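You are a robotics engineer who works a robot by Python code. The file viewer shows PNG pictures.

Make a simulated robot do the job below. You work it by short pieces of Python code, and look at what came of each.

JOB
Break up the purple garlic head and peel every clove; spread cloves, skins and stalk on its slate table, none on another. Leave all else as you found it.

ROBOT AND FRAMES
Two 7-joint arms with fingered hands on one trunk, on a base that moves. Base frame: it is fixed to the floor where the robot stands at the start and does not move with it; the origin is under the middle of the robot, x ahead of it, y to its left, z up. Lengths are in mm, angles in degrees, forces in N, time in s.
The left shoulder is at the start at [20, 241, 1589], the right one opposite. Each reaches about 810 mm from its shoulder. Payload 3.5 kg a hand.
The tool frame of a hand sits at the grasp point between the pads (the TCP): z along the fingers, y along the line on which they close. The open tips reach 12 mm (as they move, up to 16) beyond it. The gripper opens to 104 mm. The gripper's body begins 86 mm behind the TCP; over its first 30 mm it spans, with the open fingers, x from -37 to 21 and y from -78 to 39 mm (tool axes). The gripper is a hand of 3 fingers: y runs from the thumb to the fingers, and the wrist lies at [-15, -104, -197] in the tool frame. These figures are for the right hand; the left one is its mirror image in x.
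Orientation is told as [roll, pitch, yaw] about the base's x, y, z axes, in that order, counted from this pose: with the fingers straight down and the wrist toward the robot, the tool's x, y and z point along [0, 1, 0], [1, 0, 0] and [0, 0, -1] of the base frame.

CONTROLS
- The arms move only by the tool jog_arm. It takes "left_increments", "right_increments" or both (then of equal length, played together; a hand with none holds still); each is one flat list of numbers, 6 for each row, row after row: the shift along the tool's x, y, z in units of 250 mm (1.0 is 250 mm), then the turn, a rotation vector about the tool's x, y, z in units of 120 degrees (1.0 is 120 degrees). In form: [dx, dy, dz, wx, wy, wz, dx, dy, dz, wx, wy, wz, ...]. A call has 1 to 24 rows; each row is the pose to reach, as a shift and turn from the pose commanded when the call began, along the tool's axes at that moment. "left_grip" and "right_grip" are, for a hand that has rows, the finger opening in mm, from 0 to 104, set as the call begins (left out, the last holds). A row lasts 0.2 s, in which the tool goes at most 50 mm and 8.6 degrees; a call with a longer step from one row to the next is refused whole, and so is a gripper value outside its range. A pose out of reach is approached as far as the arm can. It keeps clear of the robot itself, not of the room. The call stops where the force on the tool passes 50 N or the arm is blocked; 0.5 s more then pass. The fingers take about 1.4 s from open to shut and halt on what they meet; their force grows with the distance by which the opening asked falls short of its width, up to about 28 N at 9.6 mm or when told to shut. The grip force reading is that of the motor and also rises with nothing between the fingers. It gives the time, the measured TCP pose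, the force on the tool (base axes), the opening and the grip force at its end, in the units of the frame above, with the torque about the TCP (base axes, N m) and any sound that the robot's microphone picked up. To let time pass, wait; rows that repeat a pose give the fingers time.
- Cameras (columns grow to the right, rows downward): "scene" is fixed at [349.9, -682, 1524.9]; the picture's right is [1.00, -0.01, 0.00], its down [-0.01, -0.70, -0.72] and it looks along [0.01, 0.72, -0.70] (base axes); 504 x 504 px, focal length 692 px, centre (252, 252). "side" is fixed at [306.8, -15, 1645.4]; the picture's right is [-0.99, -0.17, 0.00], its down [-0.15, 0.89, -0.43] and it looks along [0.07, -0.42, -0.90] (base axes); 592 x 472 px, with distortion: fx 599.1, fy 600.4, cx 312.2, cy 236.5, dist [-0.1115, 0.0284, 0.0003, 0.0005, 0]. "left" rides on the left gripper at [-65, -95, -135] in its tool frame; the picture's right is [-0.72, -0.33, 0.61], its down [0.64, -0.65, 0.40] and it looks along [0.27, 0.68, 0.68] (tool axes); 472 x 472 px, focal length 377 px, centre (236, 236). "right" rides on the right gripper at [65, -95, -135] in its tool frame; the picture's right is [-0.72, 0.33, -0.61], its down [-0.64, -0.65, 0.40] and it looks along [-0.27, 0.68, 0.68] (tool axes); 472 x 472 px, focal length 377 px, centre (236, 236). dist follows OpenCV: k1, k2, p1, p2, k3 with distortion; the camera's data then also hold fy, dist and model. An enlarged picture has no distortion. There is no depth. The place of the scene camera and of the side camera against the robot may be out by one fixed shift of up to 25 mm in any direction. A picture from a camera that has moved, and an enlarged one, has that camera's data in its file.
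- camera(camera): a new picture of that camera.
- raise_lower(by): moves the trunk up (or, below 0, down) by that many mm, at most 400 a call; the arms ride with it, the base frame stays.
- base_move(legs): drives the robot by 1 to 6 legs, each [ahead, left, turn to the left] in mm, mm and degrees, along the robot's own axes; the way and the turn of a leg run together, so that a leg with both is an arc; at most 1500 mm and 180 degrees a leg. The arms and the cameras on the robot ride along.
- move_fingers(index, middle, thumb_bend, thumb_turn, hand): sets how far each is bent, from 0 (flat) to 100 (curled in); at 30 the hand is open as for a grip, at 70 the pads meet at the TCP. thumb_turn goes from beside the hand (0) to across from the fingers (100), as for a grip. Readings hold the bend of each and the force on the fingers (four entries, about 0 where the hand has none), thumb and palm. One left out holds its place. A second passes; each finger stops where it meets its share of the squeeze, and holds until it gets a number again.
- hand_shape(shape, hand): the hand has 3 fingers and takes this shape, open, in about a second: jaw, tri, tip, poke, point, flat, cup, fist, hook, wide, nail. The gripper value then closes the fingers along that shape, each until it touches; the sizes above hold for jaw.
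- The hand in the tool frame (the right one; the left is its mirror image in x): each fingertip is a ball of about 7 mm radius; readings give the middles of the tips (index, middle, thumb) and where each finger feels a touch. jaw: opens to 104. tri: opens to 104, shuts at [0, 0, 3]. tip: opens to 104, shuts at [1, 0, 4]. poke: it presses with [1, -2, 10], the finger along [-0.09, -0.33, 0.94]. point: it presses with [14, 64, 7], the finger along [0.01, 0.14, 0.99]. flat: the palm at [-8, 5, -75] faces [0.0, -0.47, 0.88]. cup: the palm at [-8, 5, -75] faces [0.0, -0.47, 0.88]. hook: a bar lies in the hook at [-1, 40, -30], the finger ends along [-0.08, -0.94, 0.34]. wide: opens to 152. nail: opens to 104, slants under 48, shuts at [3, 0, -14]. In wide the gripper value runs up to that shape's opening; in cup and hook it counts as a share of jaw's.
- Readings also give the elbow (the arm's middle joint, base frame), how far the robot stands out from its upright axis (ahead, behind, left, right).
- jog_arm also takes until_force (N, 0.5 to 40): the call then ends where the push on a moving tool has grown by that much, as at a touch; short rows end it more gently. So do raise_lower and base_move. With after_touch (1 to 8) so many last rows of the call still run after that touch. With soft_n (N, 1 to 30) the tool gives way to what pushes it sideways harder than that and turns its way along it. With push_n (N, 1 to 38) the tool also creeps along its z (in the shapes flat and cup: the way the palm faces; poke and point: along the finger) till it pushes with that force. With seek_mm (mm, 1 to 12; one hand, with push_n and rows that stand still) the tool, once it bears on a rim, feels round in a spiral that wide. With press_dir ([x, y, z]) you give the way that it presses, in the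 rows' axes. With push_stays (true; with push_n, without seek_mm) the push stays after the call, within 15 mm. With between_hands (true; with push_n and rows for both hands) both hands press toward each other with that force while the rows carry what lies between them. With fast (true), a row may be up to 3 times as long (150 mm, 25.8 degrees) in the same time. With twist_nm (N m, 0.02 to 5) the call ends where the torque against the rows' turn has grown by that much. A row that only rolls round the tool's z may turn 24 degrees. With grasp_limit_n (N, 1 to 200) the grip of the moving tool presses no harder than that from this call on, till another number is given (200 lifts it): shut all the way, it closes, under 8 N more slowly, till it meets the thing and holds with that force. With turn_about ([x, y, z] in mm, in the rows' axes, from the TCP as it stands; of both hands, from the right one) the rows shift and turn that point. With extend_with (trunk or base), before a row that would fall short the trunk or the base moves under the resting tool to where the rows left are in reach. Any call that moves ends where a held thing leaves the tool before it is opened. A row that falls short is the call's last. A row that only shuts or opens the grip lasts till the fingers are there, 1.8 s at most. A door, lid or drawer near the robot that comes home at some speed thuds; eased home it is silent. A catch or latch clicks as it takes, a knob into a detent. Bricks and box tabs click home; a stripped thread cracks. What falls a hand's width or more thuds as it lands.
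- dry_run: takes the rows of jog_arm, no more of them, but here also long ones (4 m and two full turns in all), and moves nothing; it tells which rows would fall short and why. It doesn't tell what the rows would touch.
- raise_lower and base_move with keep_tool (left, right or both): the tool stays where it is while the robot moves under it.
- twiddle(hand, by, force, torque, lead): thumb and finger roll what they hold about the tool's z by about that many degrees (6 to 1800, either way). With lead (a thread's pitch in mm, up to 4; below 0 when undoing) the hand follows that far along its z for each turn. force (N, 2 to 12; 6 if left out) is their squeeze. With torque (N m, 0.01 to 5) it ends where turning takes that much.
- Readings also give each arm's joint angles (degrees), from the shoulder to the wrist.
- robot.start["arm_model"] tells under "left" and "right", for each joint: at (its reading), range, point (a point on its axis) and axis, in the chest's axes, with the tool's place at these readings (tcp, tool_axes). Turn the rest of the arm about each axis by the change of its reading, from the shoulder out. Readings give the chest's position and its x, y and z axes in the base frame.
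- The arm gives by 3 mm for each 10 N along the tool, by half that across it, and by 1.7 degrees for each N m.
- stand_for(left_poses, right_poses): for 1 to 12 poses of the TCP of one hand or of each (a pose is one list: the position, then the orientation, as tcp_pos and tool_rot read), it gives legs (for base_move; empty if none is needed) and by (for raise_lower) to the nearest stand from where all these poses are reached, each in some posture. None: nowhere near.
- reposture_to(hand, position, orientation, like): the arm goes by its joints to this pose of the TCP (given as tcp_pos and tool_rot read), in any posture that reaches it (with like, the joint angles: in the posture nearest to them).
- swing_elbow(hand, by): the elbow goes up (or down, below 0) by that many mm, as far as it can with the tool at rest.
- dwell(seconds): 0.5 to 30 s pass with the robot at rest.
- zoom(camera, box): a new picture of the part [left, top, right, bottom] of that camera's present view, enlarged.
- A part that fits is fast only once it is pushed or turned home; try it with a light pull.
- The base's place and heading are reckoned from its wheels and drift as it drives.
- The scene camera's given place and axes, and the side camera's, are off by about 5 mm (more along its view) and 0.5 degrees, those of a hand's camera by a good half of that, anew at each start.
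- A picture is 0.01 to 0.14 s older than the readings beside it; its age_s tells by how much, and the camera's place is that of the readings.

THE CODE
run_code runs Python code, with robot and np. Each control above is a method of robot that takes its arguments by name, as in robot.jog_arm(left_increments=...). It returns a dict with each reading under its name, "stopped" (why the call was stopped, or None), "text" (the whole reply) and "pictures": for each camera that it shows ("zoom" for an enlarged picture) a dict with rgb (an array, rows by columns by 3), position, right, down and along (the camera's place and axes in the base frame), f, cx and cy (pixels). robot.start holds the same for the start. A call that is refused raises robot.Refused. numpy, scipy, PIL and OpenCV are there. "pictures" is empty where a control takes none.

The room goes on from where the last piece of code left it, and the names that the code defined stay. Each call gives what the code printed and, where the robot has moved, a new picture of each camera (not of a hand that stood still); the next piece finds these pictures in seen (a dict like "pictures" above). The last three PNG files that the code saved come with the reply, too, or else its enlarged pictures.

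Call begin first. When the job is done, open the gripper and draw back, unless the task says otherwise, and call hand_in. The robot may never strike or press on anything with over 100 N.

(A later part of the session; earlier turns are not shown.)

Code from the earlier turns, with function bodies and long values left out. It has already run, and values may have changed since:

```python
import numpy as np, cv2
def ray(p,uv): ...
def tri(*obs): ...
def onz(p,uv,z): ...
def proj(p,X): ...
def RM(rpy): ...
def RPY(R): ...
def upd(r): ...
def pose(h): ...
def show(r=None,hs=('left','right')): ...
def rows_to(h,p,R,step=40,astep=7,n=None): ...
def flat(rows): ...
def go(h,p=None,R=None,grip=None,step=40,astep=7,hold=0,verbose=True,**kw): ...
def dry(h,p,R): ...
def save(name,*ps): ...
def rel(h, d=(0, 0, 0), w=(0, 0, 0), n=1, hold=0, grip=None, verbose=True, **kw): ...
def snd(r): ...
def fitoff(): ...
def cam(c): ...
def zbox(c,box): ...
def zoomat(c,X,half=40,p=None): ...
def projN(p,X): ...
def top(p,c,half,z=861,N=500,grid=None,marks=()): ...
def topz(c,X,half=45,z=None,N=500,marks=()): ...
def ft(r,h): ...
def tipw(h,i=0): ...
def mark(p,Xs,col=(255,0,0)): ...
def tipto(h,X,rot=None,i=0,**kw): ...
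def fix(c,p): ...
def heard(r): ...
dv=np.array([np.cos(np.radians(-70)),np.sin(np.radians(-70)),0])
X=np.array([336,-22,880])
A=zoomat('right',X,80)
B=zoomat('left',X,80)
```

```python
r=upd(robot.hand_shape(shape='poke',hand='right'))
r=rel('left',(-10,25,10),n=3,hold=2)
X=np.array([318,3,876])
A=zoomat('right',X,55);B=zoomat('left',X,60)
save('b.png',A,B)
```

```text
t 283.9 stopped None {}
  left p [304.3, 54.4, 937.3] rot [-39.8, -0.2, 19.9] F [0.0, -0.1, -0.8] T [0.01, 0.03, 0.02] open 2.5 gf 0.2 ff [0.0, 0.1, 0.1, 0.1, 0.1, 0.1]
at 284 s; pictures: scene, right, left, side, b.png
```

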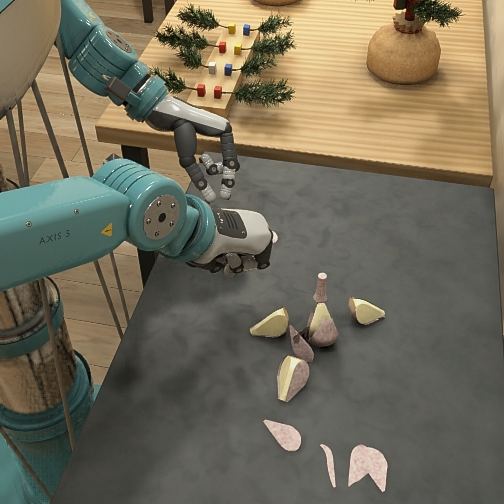

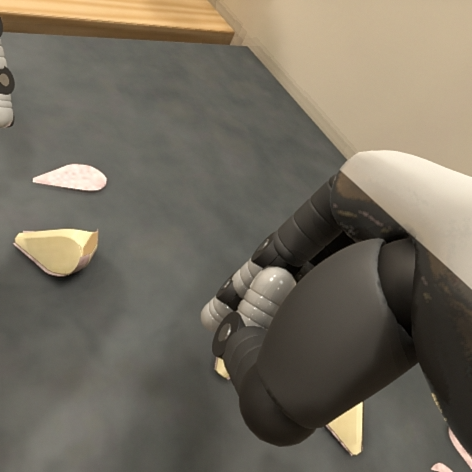

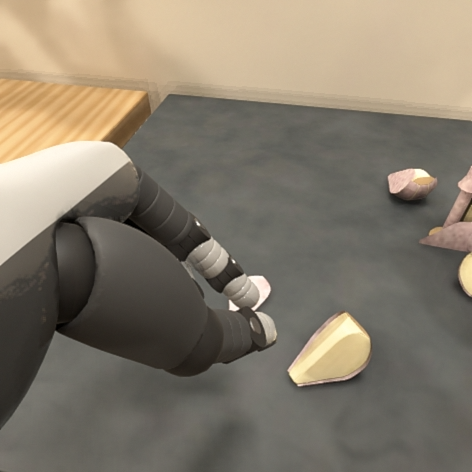

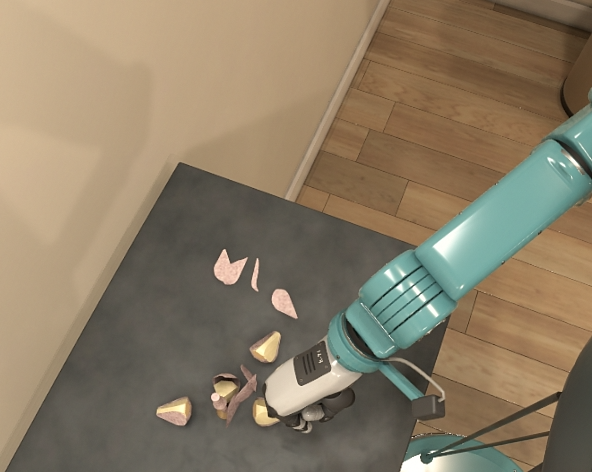

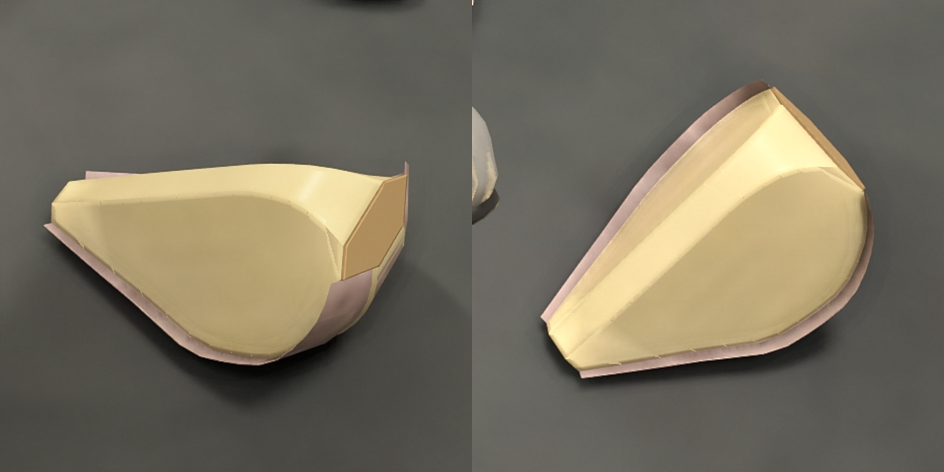

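```python
def clove(tn,tf,fn,ff):
    for x in (tn,tf,fn,ff):print(x)
    tipc=(tn[0]+tf[0])/2;footc=(ff[0]+fn[0])/2;ax=tipc-footc
    a=np.degrees(np.arctan2(ax[1],ax[0]))
    print('tip',tipc,'foot',footc,'dir',a,'len',np.linalg.norm(ax),'elev',np.degrees(np.arcsin(ax[2]/np.linalg.norm(ax))))
    return tipc,footc,np.array([np.cos(np.radians(a)),np.sin(np.radians(a)),0]),a
tipc,footc,u,a=clove(tri((A,(44,227)),(B,(109,377))),tri((A,(86,171)),(B,(69,319))),tri((A,(331,283)),(B,(393,194))),tri((A,(406,161)),(B,(292,80))))
ball=footc-u*8+[0,0,3]
r=tipto('right',ball-u*15+[0,0,12],[40,0,20],step=12,astep=5,hold=1)
r=tipto('right',ball-u*3,[40,0,20],step=5,hold=2);print(tipw('right'))
A=zoomat('right',X,80);B=zoomat('left',X,70)
save('a.png',A,B)
r=rel('right',u*16,n=8,hold=1);ft(r,'right')
A=zoomat('right',X+u*8,80);B=zoomat('left',X+u*8,70)
save('b.png',A,B)
```

```text
(array([301.3,  23.3, 865.6]), array([0.6, 0.6]))
(array([310.5,  28.6, 865.9]), array([0.9, 0.9]))
(array([317. , -16.6, 890.8]), array([0.4, 0.4]))
(array([337. ,  -5.7, 891.1]), array([0.8, 0.8]))
tip [305.9  25.9 865.8] foot [327.  -11.1 891. ] dir 119.63132968815003 len 49.54571732606406 elev -30.534123194667455
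t 285.9 stopped None {}
  right p [340.0, -36.8, 904.9] rot [40.2, 0.0, 20.1] F [0.5, -0.1, 0.0] T [0.01, -0.01, 0.03] open 0.0 gf 0.1 ff [0.0, 0.0, 0.0, 0.0, 0.0, 0.0]
t 287.1 stopped None {}
  right p [330.9, -22.2, 896.4] rot [40.1, 0.0, 20.2] F [-0.5, -0.2, -0.3] T [0.03, -0.02, 0.01] open 0.0 gf 0.0 ff [0.0, 0.1, 0.1, 0.0, 0.1, 0.1]
[330.5 -18.8 895.5]
t 289.0 stopped None {}
  right p [321.9, -9.2, 895.8] rot [40.1, 0.0, 20.1] F [1.4, 0.1, 2.6] T [0.0, -0.01, 0.0] open 0.0 gf 0.1 ff [2.3, 0.0, 0.0, 0.1, 0.1, 0.1]
   tips [[2.0, 0.8, 2.8], [-9.3, -3.2, -47.0], [6.1, -2.3, -41.1]] touch [[1.2, 4.9, 11.5], None, None]
at 289 s; pictures: scene, right, side, a.png, b.png
```

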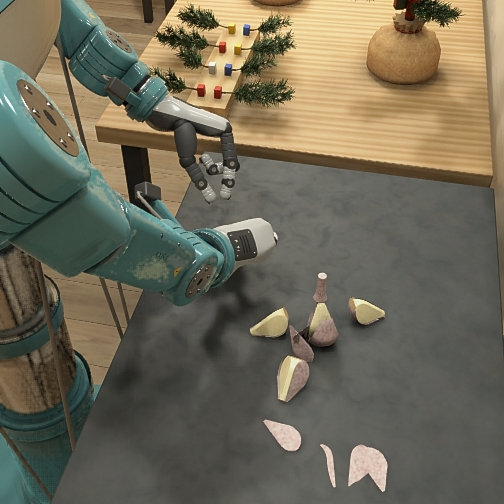

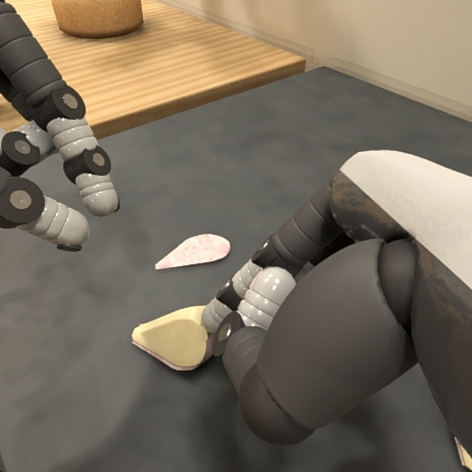

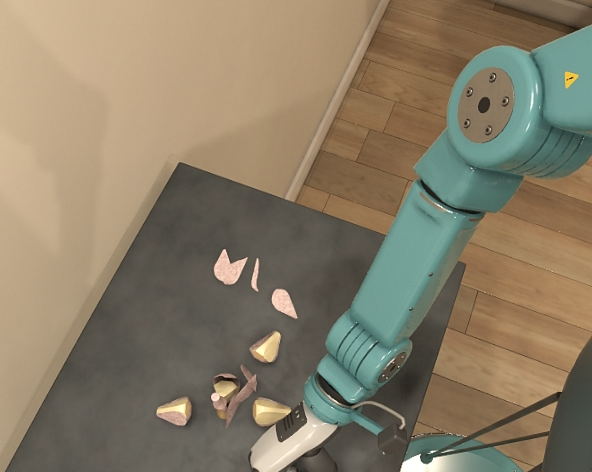

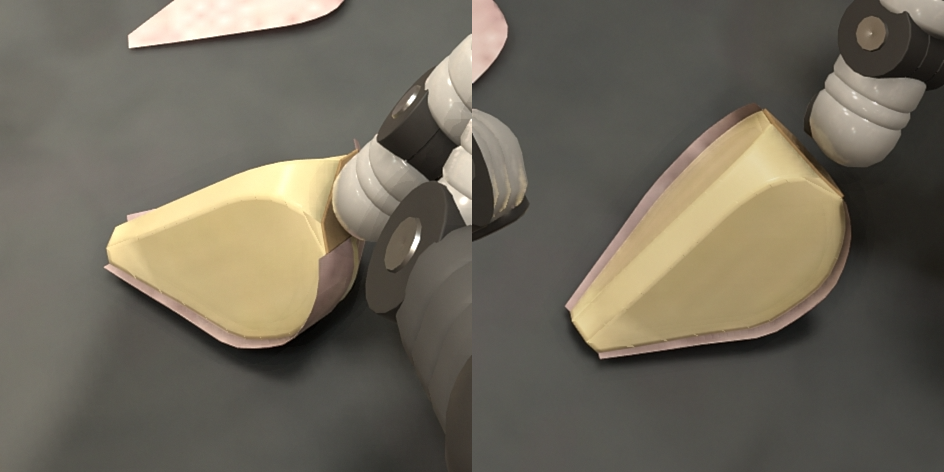

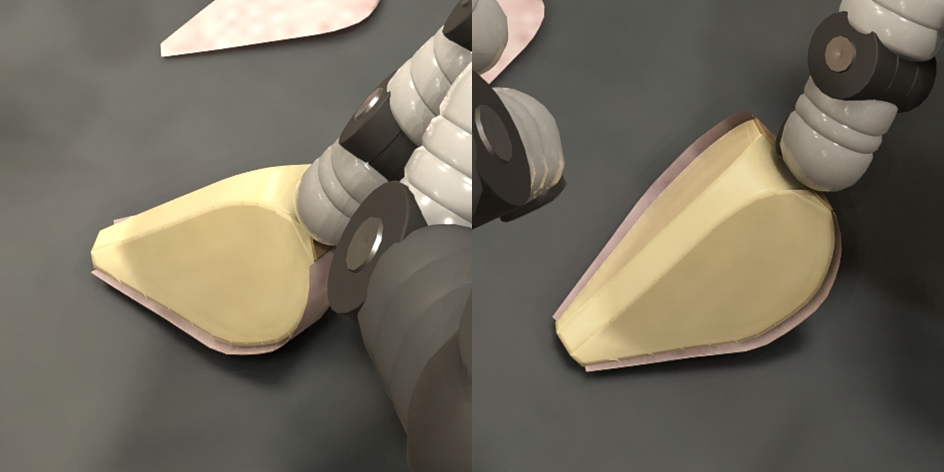

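```python
r=rel('right',-u*8+[0,0,5],n=4,hold=1)
r=tipto('right',footc-u*45+[0,0,35],[45,0,25],step=12,astep=5,hold=1)
r=rel('left',(0,0,15),n=2,hold=4,grip=50,grasp_limit_n=2);ft(r,'left');print(r['left_bend'])
r=upd(robot.move_fingers(hand='left',middle=0));ft(r,'left');print(r['left_bend'],r['left_shape'])
r=upd(robot.dwell(seconds=1));ft(r,'left');print(r['left_bend'],r['left_shape'])
X=np.array([313,14,876])
A=zoomat('right',X,55);B=zoomat('left',X,55)
save('b.png',A,B)
```

```text
t 290.2 stopped None {}
  right p [326.1, -15.3, 901.8] rot [40.1, 0.1, 20.2] F [0.6, -0.3, -1.3] T [0.0, 0.02, -0.01] open 0.0 gf 0.1 ff [0.0, 0.1, 0.0, 0.0, 0.1, 0.0]
t 291.8 stopped None {}
  right p [350.4, -53.6, 926.1] rot [44.4, 0.0, 25.0] F [-0.3, -0.5, -0.3] T [0.03, -0.01, 0.02] open 0.0 gf 0.1 ff [0.0, 0.1, 0.0, 0.0, 0.0, 0.1]
t 293.1 stopped None {}
  left p [304.9, 55.4, 952.4] rot [-39.8, -0.2, 19.9] F [-0.7, 0.2, -0.1] T [-0.01, -0.04, 0.0] open 47.5 gf 0.1 ff [0.0, 0.0, 0.1, 0.0, 0.0, 0.1]
   tips [[-0.6, 32.4, 4.5], [9.1, -3.3, -47.0], [-0.1, -33.0, 3.3]] touch None
[50.0, 93.0, 52.0, 100.0]
   tips [[-0.6, 32.4, 4.5], [8.7, -3.5, -44.1], [-0.1, -33.0, 3.3]] touch None
[50.0, 91.0, 52.0, 100.0] fingers
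   tips [[-0.6, 32.4, 4.5], [8.7, -4.4, -42.3], [-0.1, -33.0, 3.3]] touch None
[50.0, 90.0, 52.0, 100.0] fingers
at 295 s; pictures: scene, right, left, side, b.png
```

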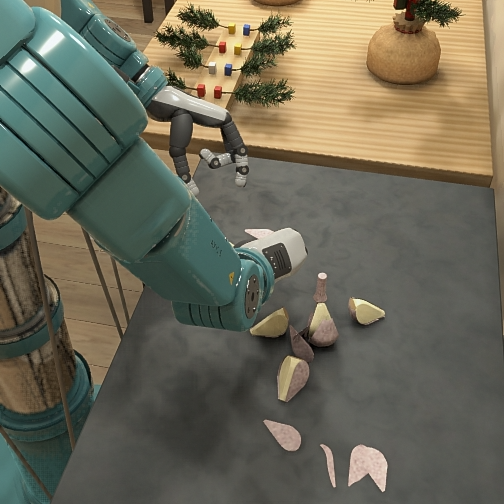

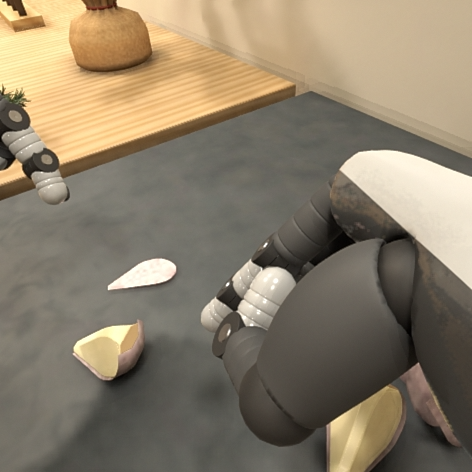

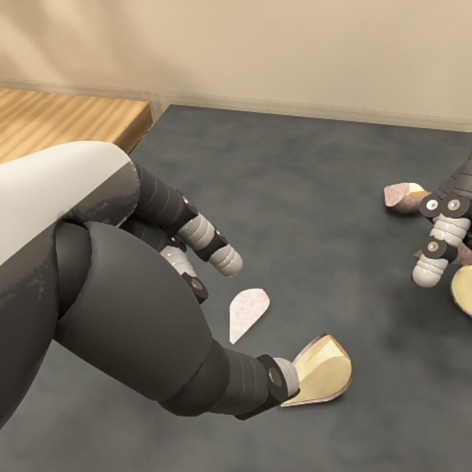

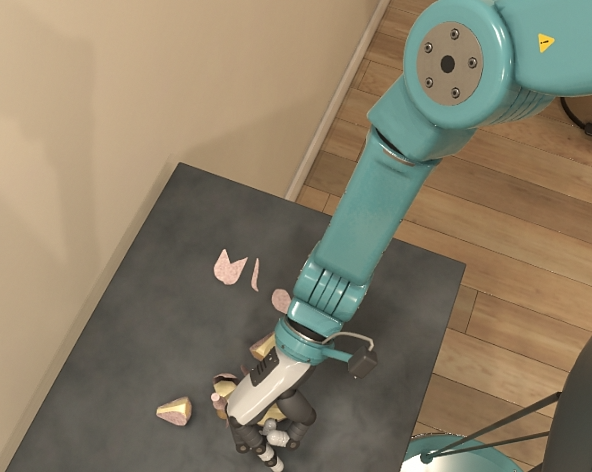

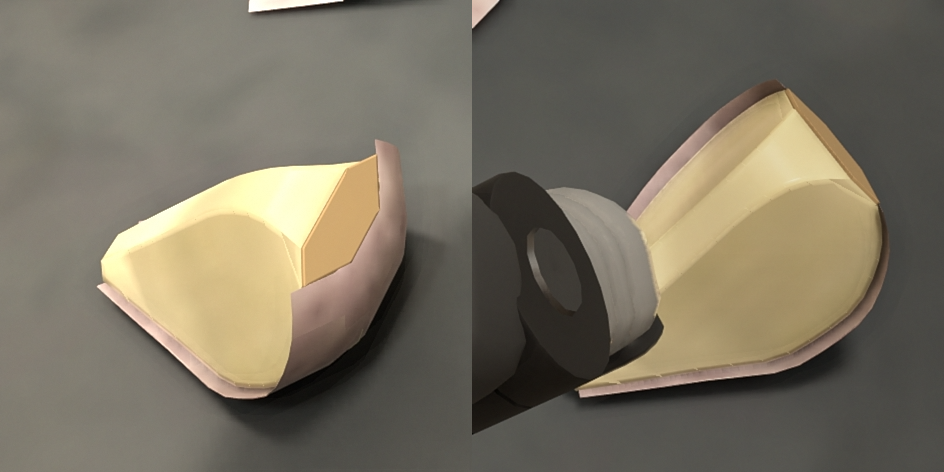

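```python
r=rel('left',hold=2,grasp_limit_n=200)
r=upd(robot.move_fingers(hand='left',middle=0));ft(r,'left');print(r['left_bend'],r['left_shape'])
r=upd(robot.dwell(seconds=1.5));ft(r,'left');print(r['left_bend'],r['left_shape'])
tn=tri((A,(97,286)),(B,(107,396)));fn=tri((A,(291,292)),(B,(407,205)));ff=tri((A,(375,140)),(B,(308,80)))
print(tn,fn,ff,'shoulder',tri((A,(222,397)),(B,(322,368))))
```

```text
t 296.5 stopped None {}
  left p [305.0, 55.3, 952.5] rot [-39.8, -0.2, 19.9] F [-0.1, 0.3, -1.2] T [0.02, 0.04, -0.01] open 51.4 gf 0.1 ff [0.0, 0.0, 0.0, 0.0, 0.0, 0.0]
   tips [[0.3, 31.3, 4.7], [10.9, 75.0, -6.1], [-0.1, -33.0, 3.3]] touch None
[50.0, 22.0, 47.0, 100.0] fingers
   tips [[0.3, 31.3, 4.7], [11.0, 103.9, -17.1], [-0.1, -33.0, 3.3]] touch None
[50.0, 1.0, 58.0, 99.0] fingers
(array([296. ,  33.2, 862.7]), array([0.2, 0.2])) (array([311.8,  -7.4, 887.9]), array([0.1, 0.1])) (array([332. ,   3.2, 888.2]), array([0.6, 0.6])) shoulder (array([299.4,   2.6, 864.6]), array([0.1, 0.1]))
at 299 s; pictures: scene, side
```

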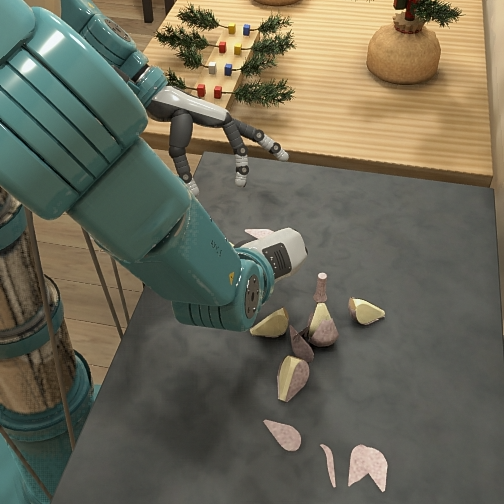

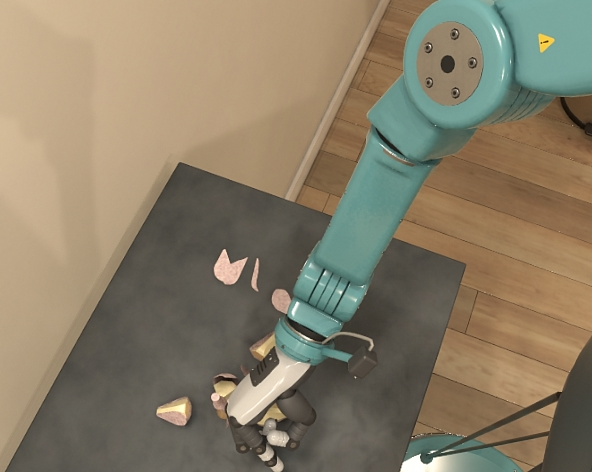

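```python
for n in (59,52):
    r=upd(robot.move_fingers(hand='left',index=n,thumb_bend=n));r=upd(robot.dwell(seconds=0.6));ft(r,'left');print(r['left_bend'],r['left_opening'])
print(onz(A,(291,292),890),onz(B,(407,205),890),onz(A,(375,140),890),onz(B,(308,80),890),onz(A,(97,286),865),onz(B,(107,396),865),onz(A,(222,397),867),onz(B,(322,368),867))
```

```text
tips [[-6.0, 20.9, 4.9], [10.8, 106.7, -19.2], [-1.1, -21.8, 2.9]] touch None
[59.0, 0.0, 60.0, 100.0] 29.0
   tips [[-5.8, 29.8, 5.2], [10.8, 106.7, -19.2], [0.5, -31.6, 2.7]] touch None
[52.0, 0.0, 58.0, 99.0] 46.6
[311.5  -8.9 890. ] [310.8  -6.8 890. ] [332.1   2.2 890. ] [330.2   3.6 890. ] [296.1  31.4 865. ] [294.9  33.4 865. ] [299.4   1.  867. ] [298.3   3.1 867. ]
at 302 s; pictures: scene, left, side
```

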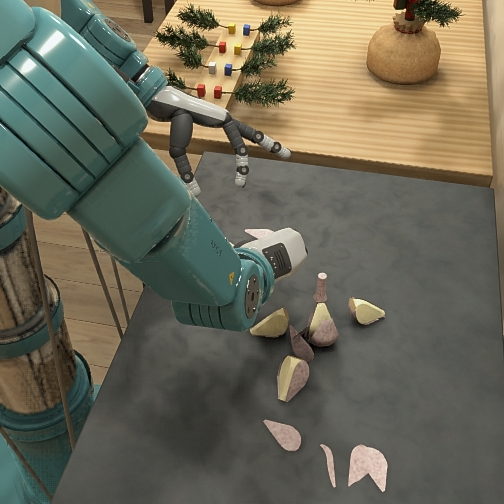

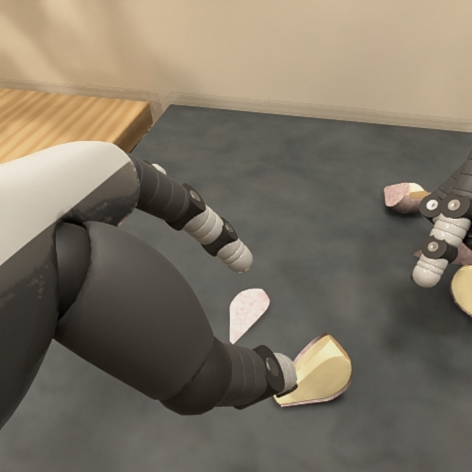

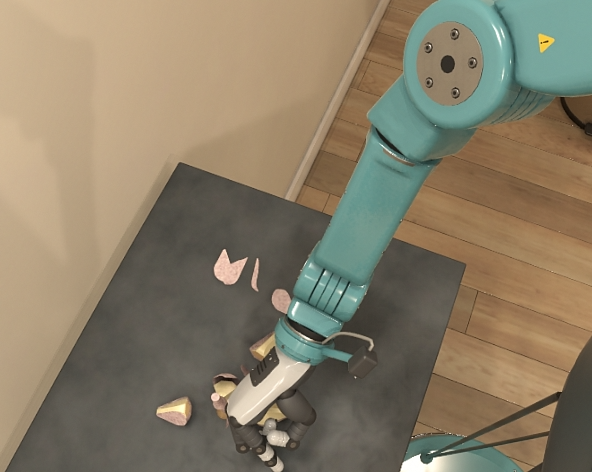

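```python
def gate(h,gap=31):
    upd(robot.hand_shape(shape='tip',hand=h))
    rel(h,hold=6,grip=gap,grasp_limit_n=200,verbose=False)
    upd(robot.dwell(seconds=0.6))
    upd(robot.move_fingers(hand=h,middle=0));r=upd(robot.dwell(seconds=1.5));ft(r,h);print(r[h+'_opening'])
gate('left')
footc=np.array([321.1,-2.5,890]);u=np.array([-0.477,0.879,0])
Rl=RM([-36,-1,28.5]);gc=footc+u*28;gc[2]=870.3
Pg=gc-Rl@np.array([0,-1,3.5])
r=go('left',Pg+[0,0,40],Rl,step=12,astep=5,hold=1)
r=go('left',Pg+[0,0,6],Rl,step=8,hold=2)
r=go('left',Pg,Rl,step=2,hold=2);print(tipw('left',0),tipw('left',2),tipw('left',1))
A=zoomat('right',X,70);B=zoomat('left',X,80)
save('b.png',A,B)
```

```text
tips [[0.2, 22.0, 3.3], [10.9, 75.6, -6.9], [-0.3, -24.6, 3.2]] touch None
31.0
t 311.1 stopped None {}
  left p [307.4, 24.1, 912.6] rot [-36.0, -1.0, 28.3] F [-0.1, 0.4, 0.4] T [0.01, 0.0, 0.0] open 30.9 gf 0.1 ff [0.1, 0.0, 0.0, 0.0, 0.0, 0.0]
t 312.6 stopped None {}
  left p [308.1, 24.7, 879.6] rot [-36.1, -0.9, 28.7] F [0.0, -0.5, 0.4] T [0.0, -0.01, 0.01] open 30.9 gf 0.0 ff [0.0, 0.0, 0.0, 0.0, 0.0, 0.1]
t 313.9 stopped None {}
  left p [308.6, 25.7, 872.3] rot [-36.1, -0.8, 28.7] F [0.7, 0.0, -0.5] T [0.02, 0.04, -0.04] open 30.8 gf 0.0 ff [0.0, 0.0, 0.0, 0.0, 0.1, 0.0]
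[328.8  34.7 869.8] [288.1  12.  869.5] [391.7  94.3 882. ]
at 314 s; pictures: scene, left, side, b.png
```

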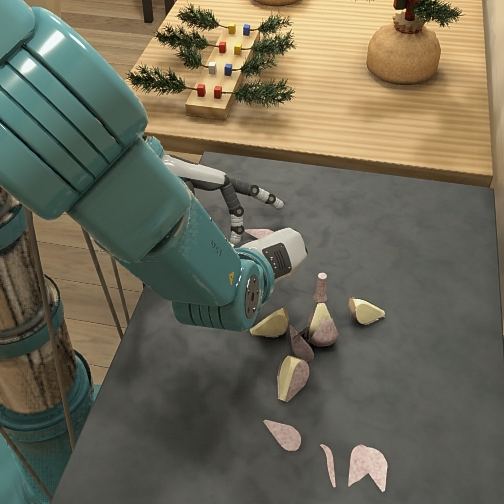

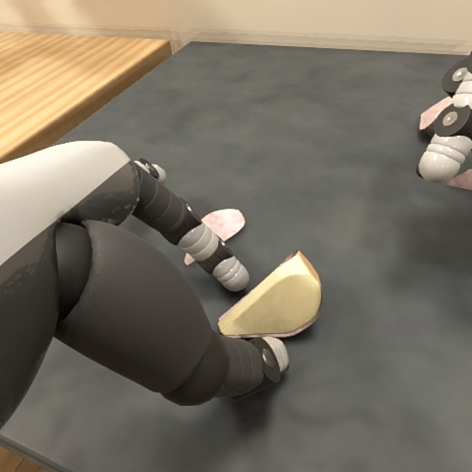

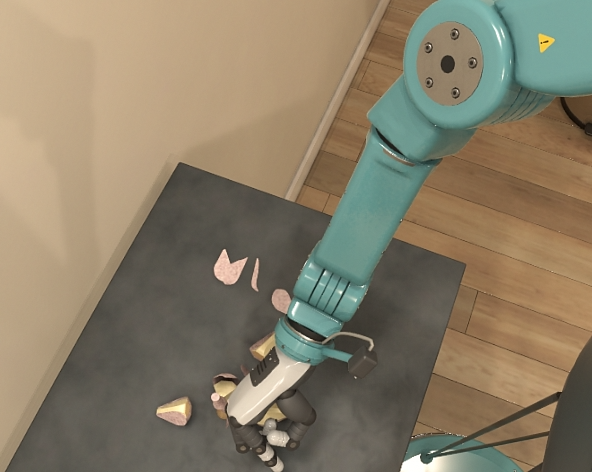

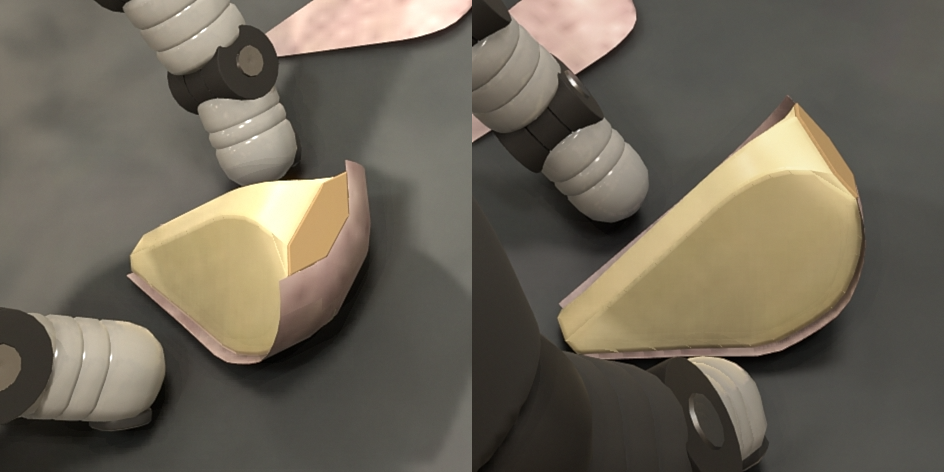

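```python
lat=np.array([u[1],-u[0],0])
ball=footc-u*11-lat*1.5;ball[2]=895.3
r=tipto('right',ball-u*8+[0,0,6],[54,0,25],step=10,astep=4,hold=1)
r=tipto('right',ball,[54,0,25],step=3,hold=2);print(tipw('right'))
for i in range(3):
    r=rel('right',u*8,n=4,hold=1,until_force=6);ft(r,'right');show(r,'left')
    if r['stopped']:break
X=footc+u*35-[0,0,14]
A=zoomat('right',X,80);B=zoomat('left',X,90)
save('b.png',A,B)
```

```text
t 315.5 stopped None {}
  right p [329.4, -23.0, 902.4] rot [54.3, 0.0, 25.0] F [0.4, -0.1, 0.0] T [-0.01, -0.02, -0.01] open 0.0 gf 0.0 ff [0.0, 0.1, 0.1, 0.0, 0.1, 0.0]
t 317.4 stopped None {}
  right p [325.8, -17.1, 896.1] rot [54.1, 0.0, 24.9] F [-0.9, -0.1, 1.0] T [-0.02, -0.01, 0.01] open 0.0 gf 0.2 ff [0.1, 0.0, 0.0, 0.0, 0.1, 0.0]
[325.1 -13.6 896.1]
t 318.9 stopped None {}
  right p [321.3, -8.5, 894.5] rot [54.0, 0.0, 25.1] F [0.4, -0.2, 0.7] T [-0.01, 0.0, -0.01] open 0.0 gf 0.1 ff [0.3, 0.0, 0.1, 0.0, 0.0, 0.0]
   tips [[2.0, 0.8, 2.8], [-9.3, -3.2, -47.0], [6.1, -2.3, -41.1]] touch [[0.6, 5.1, 11.5], None, None]
t 318.9 stopped None {}
  left p [308.4, 25.7, 872.3] rot [-36.0, -0.8, 28.8] F [-0.2, -1.0, -0.3] T [0.02, -0.02, -0.03] open 30.8 gf 0.0 ff [0.0, 0.1, 0.1, 0.0, 0.1, 0.1]
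t 320.1 stopped None {}
  right p [317.3, -1.8, 894.3] rot [54.0, 0.0, 24.9] F [-0.6, -0.6, 1.2] T [0.01, 0.02, 0.03] open 0.0 gf 0.2 ff [0.1, 0.0, 0.0, 0.1, 0.0, 0.0]
   tips [[2.0, 0.8, 2.8], [-9.3, -3.2, -47.0], [6.1, -2.3, -41.1]] touch None
t 320.1 stopped None {}
  left p [308.3, 25.6, 872.3] rot [-36.0, -0.8, 28.8] F [0.3, 0.1, 0.1] T [-0.03, -0.02, 0.0] open 30.8 gf 0.0 ff [0.0, 0.0, 0.0, 0.0, 0.1, 0.0]
t 321.6 stopped None {}
  right p [313.0, 3.4, 892.6] rot [54.0, 0.0, 24.9] F [-0.3, -0.3, 0.9] T [-0.01, 0.03, -0.03] open 0.0 gf 0.0 ff [0.1, 0.1, 0.0, 0.0, 0.0, 0.0]
   tips [[2.6, -2.1, 1.8], [-9.3, -3.2, -47.0], [5.6, -3.2, -41.2]] touch None
t 321.6 stopped None {}
  left p [308.4, 25.7, 872.3] rot [-36.0, -0.8, 28.8] F [0.4, 0.0, -0.6] T [0.0, 0.02, 0.0] open 30.8 gf 0.1 ff [0.0, 0.0, 0.2, 0.0, 0.1, 0.0]
at 322 s; pictures: scene, right, side, b.png
```

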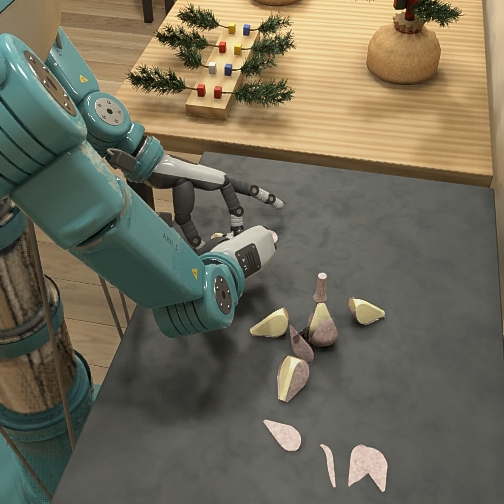

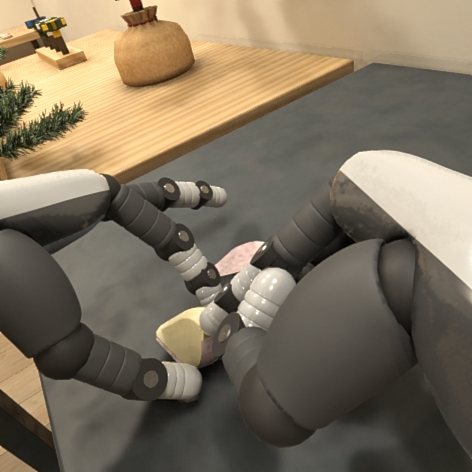

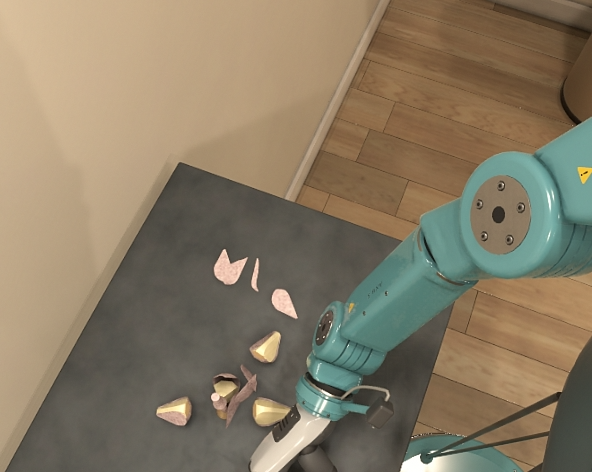

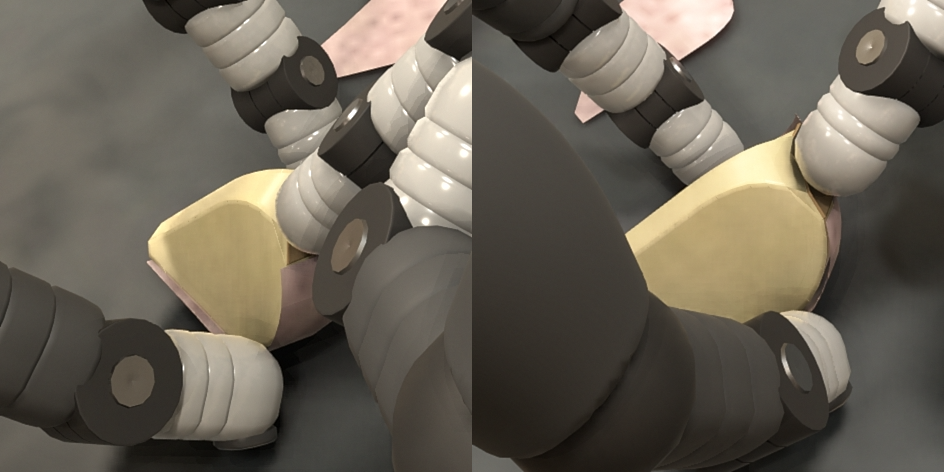

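```python
r=rel('right',[0,0,2],n=1,hold=1)
r=rel('right',u*6,n=4,hold=1,until_force=6);ft(r,'right');show(r,'left')
A=zoomat('right',X,80);B=zoomat('left',X,90)
save('a.png',A,B)
if not r['stopped']:
    r=rel('right',u*6,n=4,hold=1,until_force=6);ft(r,'right');show(r,'left')
    A=zoomat('right',X,80);B=zoomat('left',X,90)
    save('b.png',A,B)
```

```text
t 322.3 stopped None {}
  right p [315.1, 4.0, 895.6] rot [54.0, 0.0, 24.9] F [-0.2, 0.9, -0.2] T [-0.03, 0.01, 0.0] open 0.0 gf 0.1 ff [0.0, 0.1, 0.0, 0.1, 0.1, 0.0]
t 323.5 stopped None {}
  right p [311.7, 9.8, 897.0] rot [54.0, 0.0, 24.9] F [1.0, -0.3, 2.0] T [0.02, 0.02, 0.02] open 0.0 gf 0.1 ff [1.7, 0.1, 0.1, 0.0, 0.0, 0.1]
   tips [[1.5, 0.6, 3.0], [-9.3, -3.2, -47.0], [5.6, -3.2, -41.2]] touch [[-1.3, 3.5, 9.2], None, None]
t 323.5 stopped None {}
  left p [308.3, 25.7, 872.3] rot [-36.0, -0.8, 28.8] F [-0.4, 0.6, 0.0] T [-0.01, 0.0, 0.02] open 30.9 gf 0.1 ff [0.2, 0.0, 0.1, 0.0, 0.3, 0.0]
t 324.8 stopped None {}
  right p [308.4, 15.8, 895.1] rot [54.0, 0.0, 24.9] F [0.4, -0.1, -0.1] T [-0.02, 0.0, 0.01] open 0.0 gf 0.1 ff [0.0, 0.1, 0.1, 0.1, 0.0, 0.1]
   tips [[1.9, 1.5, 2.7], [-9.3, -3.2, -47.0], [5.6, -3.2, -41.2]] touch None
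t 324.8 stopped None {}
  left p [308.4, 25.5, 872.3] rot [-36.0, -0.8, 28.8] F [0.3, -0.9, 0.2] T [0.01, 0.0, 0.0] open 31.0 gf 0.1 ff [0.0, 0.0, 0.0, 0.0, 0.0, 0.0]
at 325 s; pictures: scene, right, side, a.png, b.png
```

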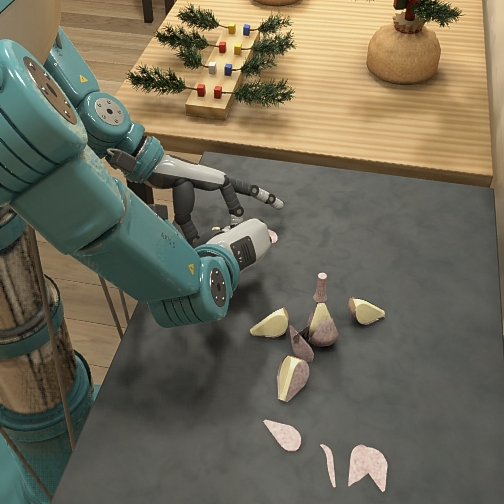

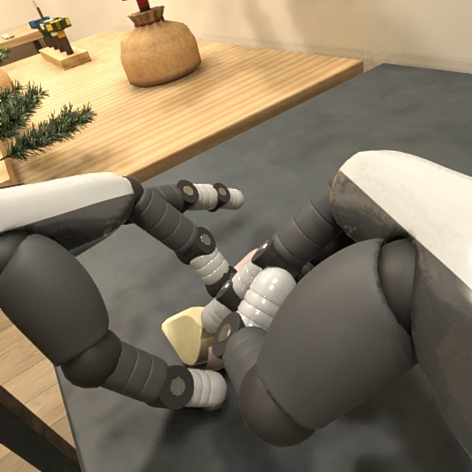

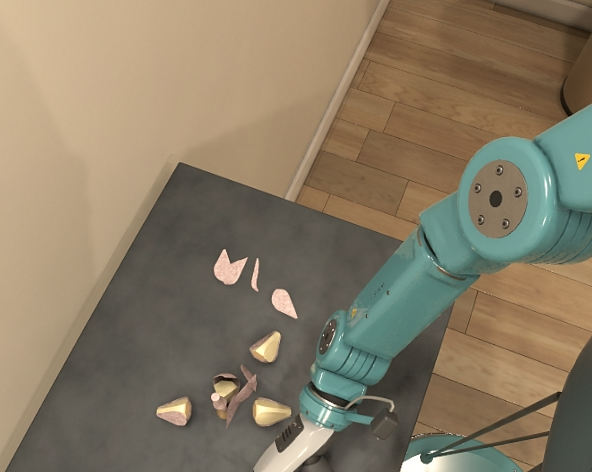

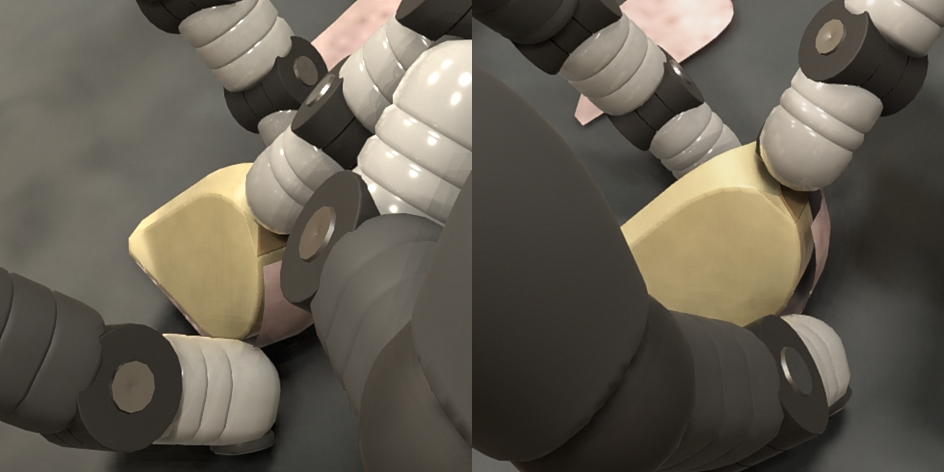

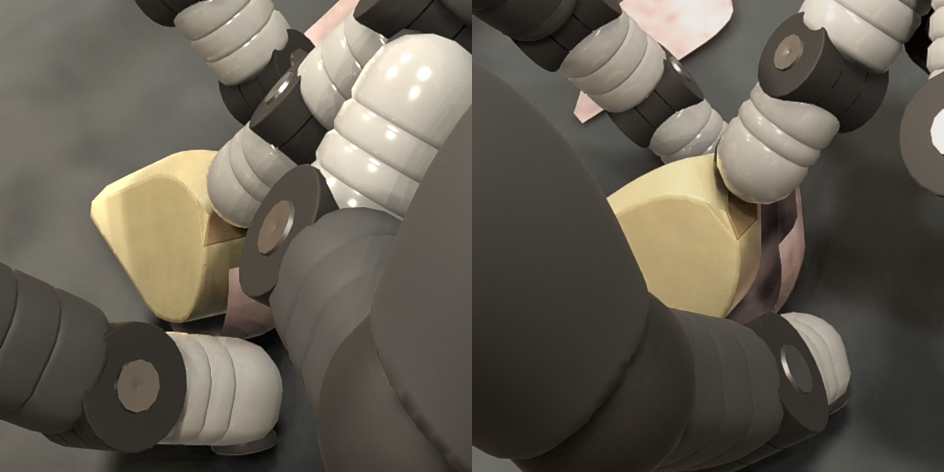

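```python
r=rel('right',u*10-lat*1+[0,0,-3],n=5,hold=1,until_force=4);ft(r,'right');show(r,'left')
X=footc+u*55-[0,0,14]
A=zoomat('right',X,90);B=zoomat('left',X,100)
save('a.png',A,B)
if not r['stopped']:
    r=rel('right',u*10+[0,0,-1],n=5,hold=1,until_force=4);ft(r,'right');show(r,'left')
    A=zoomat('right',X,90);B=zoomat('left',X,100)
    save('b.png',A,B)
```

```text
t 326.3 stopped None {}
  right p [304.0, 23.6, 892.9] rot [54.0, 0.0, 24.9] F [0.0, 0.0, 0.1] T [-0.02, 0.02, 0.02] open 0.0 gf 0.0 ff [0.0, 0.1, 0.1, 0.1, 0.1, 0.2]
   tips [[1.7, -1.1, 2.9], [-9.3, -3.2, -47.0], [5.6, -3.2, -41.2]] touch None
t 326.3 stopped None {}
  left p [308.3, 25.6, 872.3] rot [-36.0, -0.8, 28.8] F [0.0, 0.5, -0.4] T [0.0, -0.04, -0.02] open 31.0 gf 0.1 ff [0.0, 0.0, 0.1, 0.0, 0.1, 0.0]
t 327.7 stopped None {}
  right p [297.9, 32.6, 891.4] rot [54.0, 0.0, 24.9] F [0.2, -0.1, 0.5] T [0.0, 0.01, -0.02] open 0.0 gf 0.0 ff [0.4, 0.2, 0.1, 0.0, 0.0, 0.0]
   tips [[1.7, -1.1, 2.9], [-9.3, -3.2, -47.0], [5.6, -3.2, -41.2]] touch [[3.5, 1.9, 10.4], None, None]
t 327.7 stopped None {}
  left p [308.3, 25.6, 872.3] rot [-36.0, -0.8, 28.8] F [-0.2, 0.0, 0.5] T [0.0, -0.01, 0.02] open 31.0 gf 0.1 ff [0.0, 0.1, 0.0, 0.0, 0.1, 0.0]
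at 328 s; pictures: scene, right, side, a.png, b.png
```

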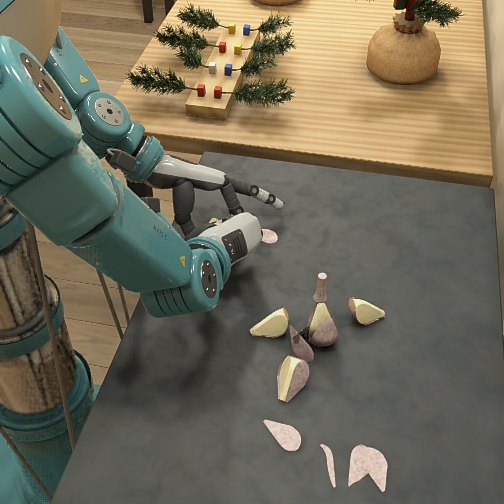

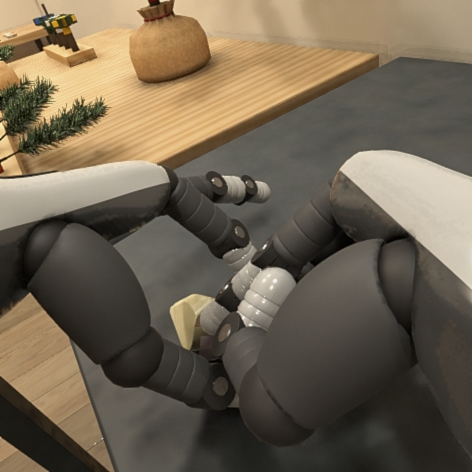

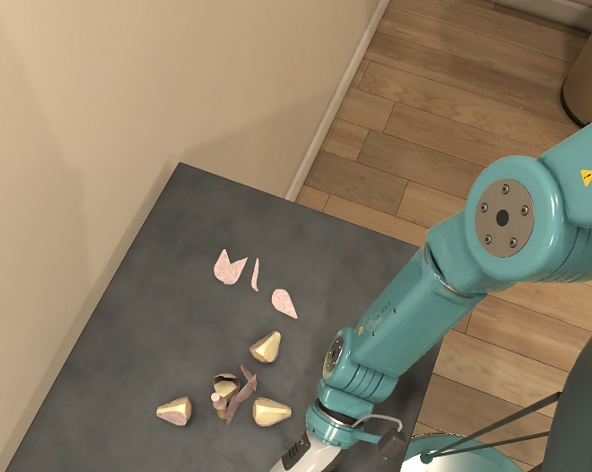

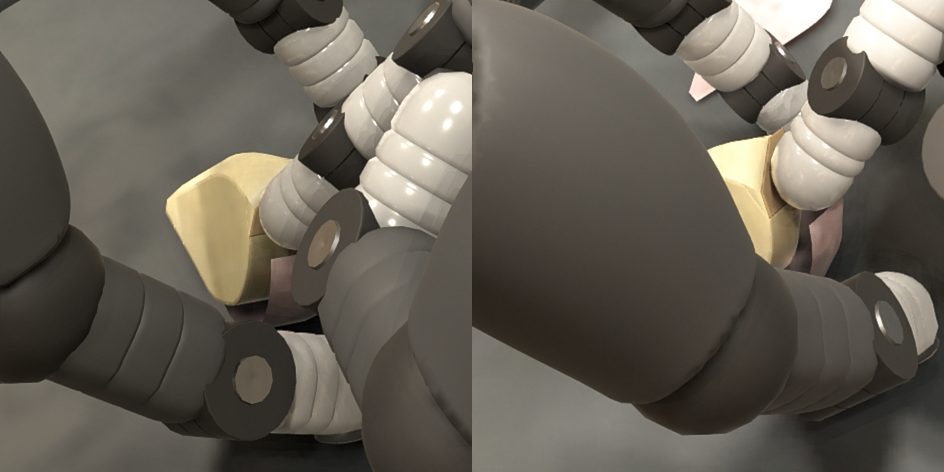

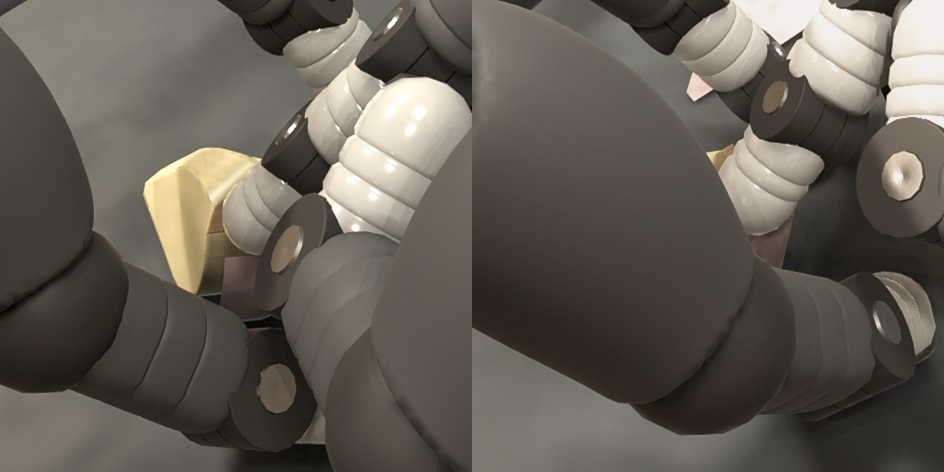

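```python
r=rel('right',[0,0,5]-u*1,n=2,hold=1)
r=rel('right',-u*45+[0,0,25],n=8,hold=1)
r=rel('left',[0,0,45],n=9,hold=1)
r=rel('left',u*30+[0,0,20],n=4,hold=1)
r=tipto('right',[330,-30,935],[30,0,25],step=12,astep=5,hold=1)
X=np.array([292,50,874])
A=zoomat('right',X,70);B=zoomat('left',X,75)
save('b.png',A,B)
```

```text
t 328.5 stopped None {}
  right p [298.4, 31.5, 897.3] rot [53.8, 0.0, 24.9] F [-0.1, -0.4, -0.1] T [-0.01, -0.01, 0.01] open 0.0 gf 0.0 ff [0.0, 0.0, 0.0, 0.0, 0.0, 0.0]
t 330.5 stopped None {}
  right p [321.3, -7.5, 921.7] rot [54.0, 0.0, 24.9] F [-0.2, 0.4, 0.0] T [0.02, 0.01, 0.02] open 0.0 gf 0.1 ff [0.0, 0.1, 0.1, 0.0, 0.0, 0.0]
t 332.7 stopped None {}
  left p [306.3, 24.9, 918.1] rot [-36.0, -0.8, 28.7] F [0.6, 0.7, -0.6] T [0.03, 0.01, 0.01] open 31.0 gf 0.0 ff [0.0, 0.0, 0.0, 0.1, 0.0, 0.1]
t 334.1 stopped None {}
  left p [294.1, 50.5, 938.3] rot [-36.2, -0.8, 28.7] F [-0.5, 0.2, 0.6] T [0.02, 0.03, -0.01] open 31.0 gf 0.0 ff [0.1, 0.0, 0.1, 0.0, 0.0, 0.0]
t 335.6 stopped None {}
  right p [329.8, -35.3, 937.0] rot [30.0, -0.1, 24.9] F [-1.6, 0.6, 0.5] T [-0.01, 0.01, -0.02] open 0.0 gf 0.0 ff [0.0, 0.0, 0.0, 0.0, 0.0, 0.0]
at 336 s; pictures: scene, right, left, side, b.png
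```

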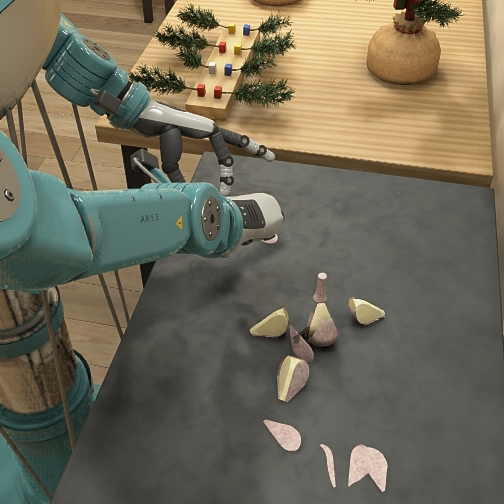

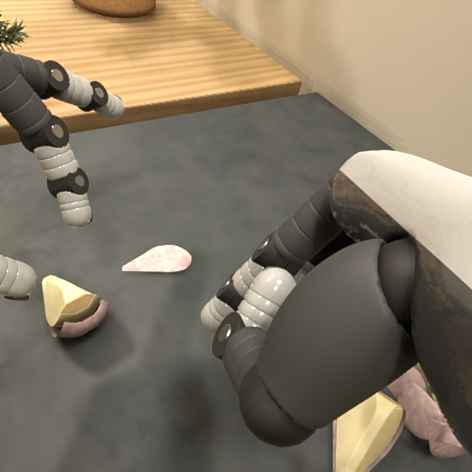

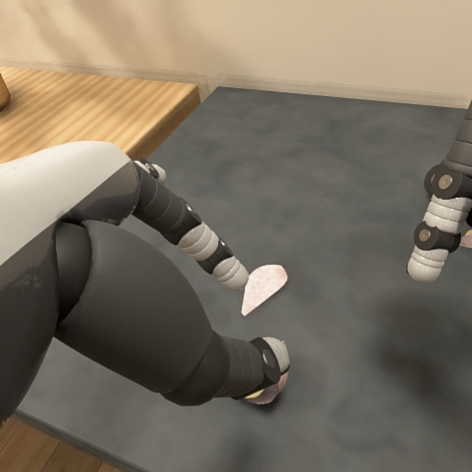

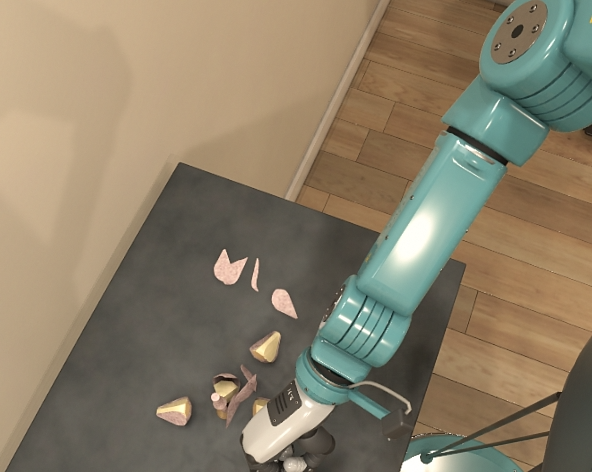

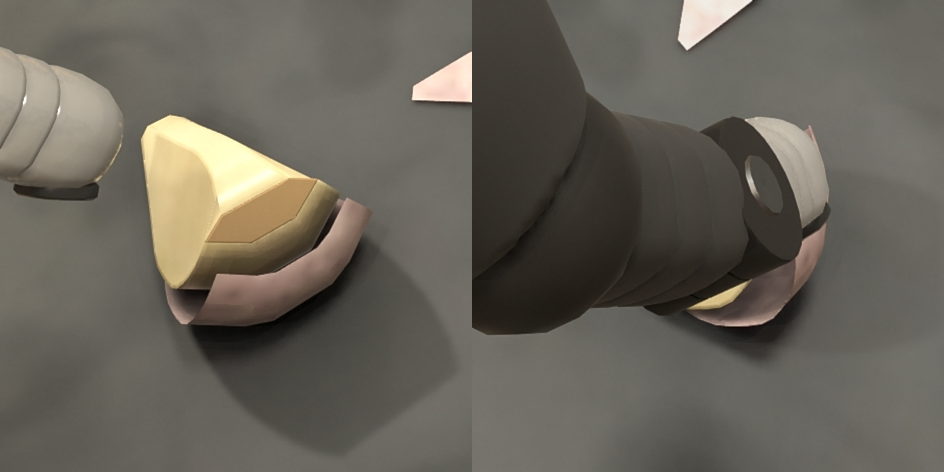

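```python
r=go('left',[310,125,945],[-25,0,-5],step=15,astep=5,hold=1)
X=np.array([300,60,874])
A=zoomat('right',X,60);B=zoomat('left',X,65)
save('b.png',A,B)
```

```text
t 337.6 stopped None {}
  left p [307.7, 124.1, 945.9] rot [-24.7, 0.2, -5.1] F [-0.9, 0.2, 1.6] T [-0.02, 0.01, -0.02] open 31.0 gf 0.1 ff [0.0, 0.0, 0.0, 0.0, 0.0, 0.1]
at 338 s; pictures: scene, left, side, b.png
```

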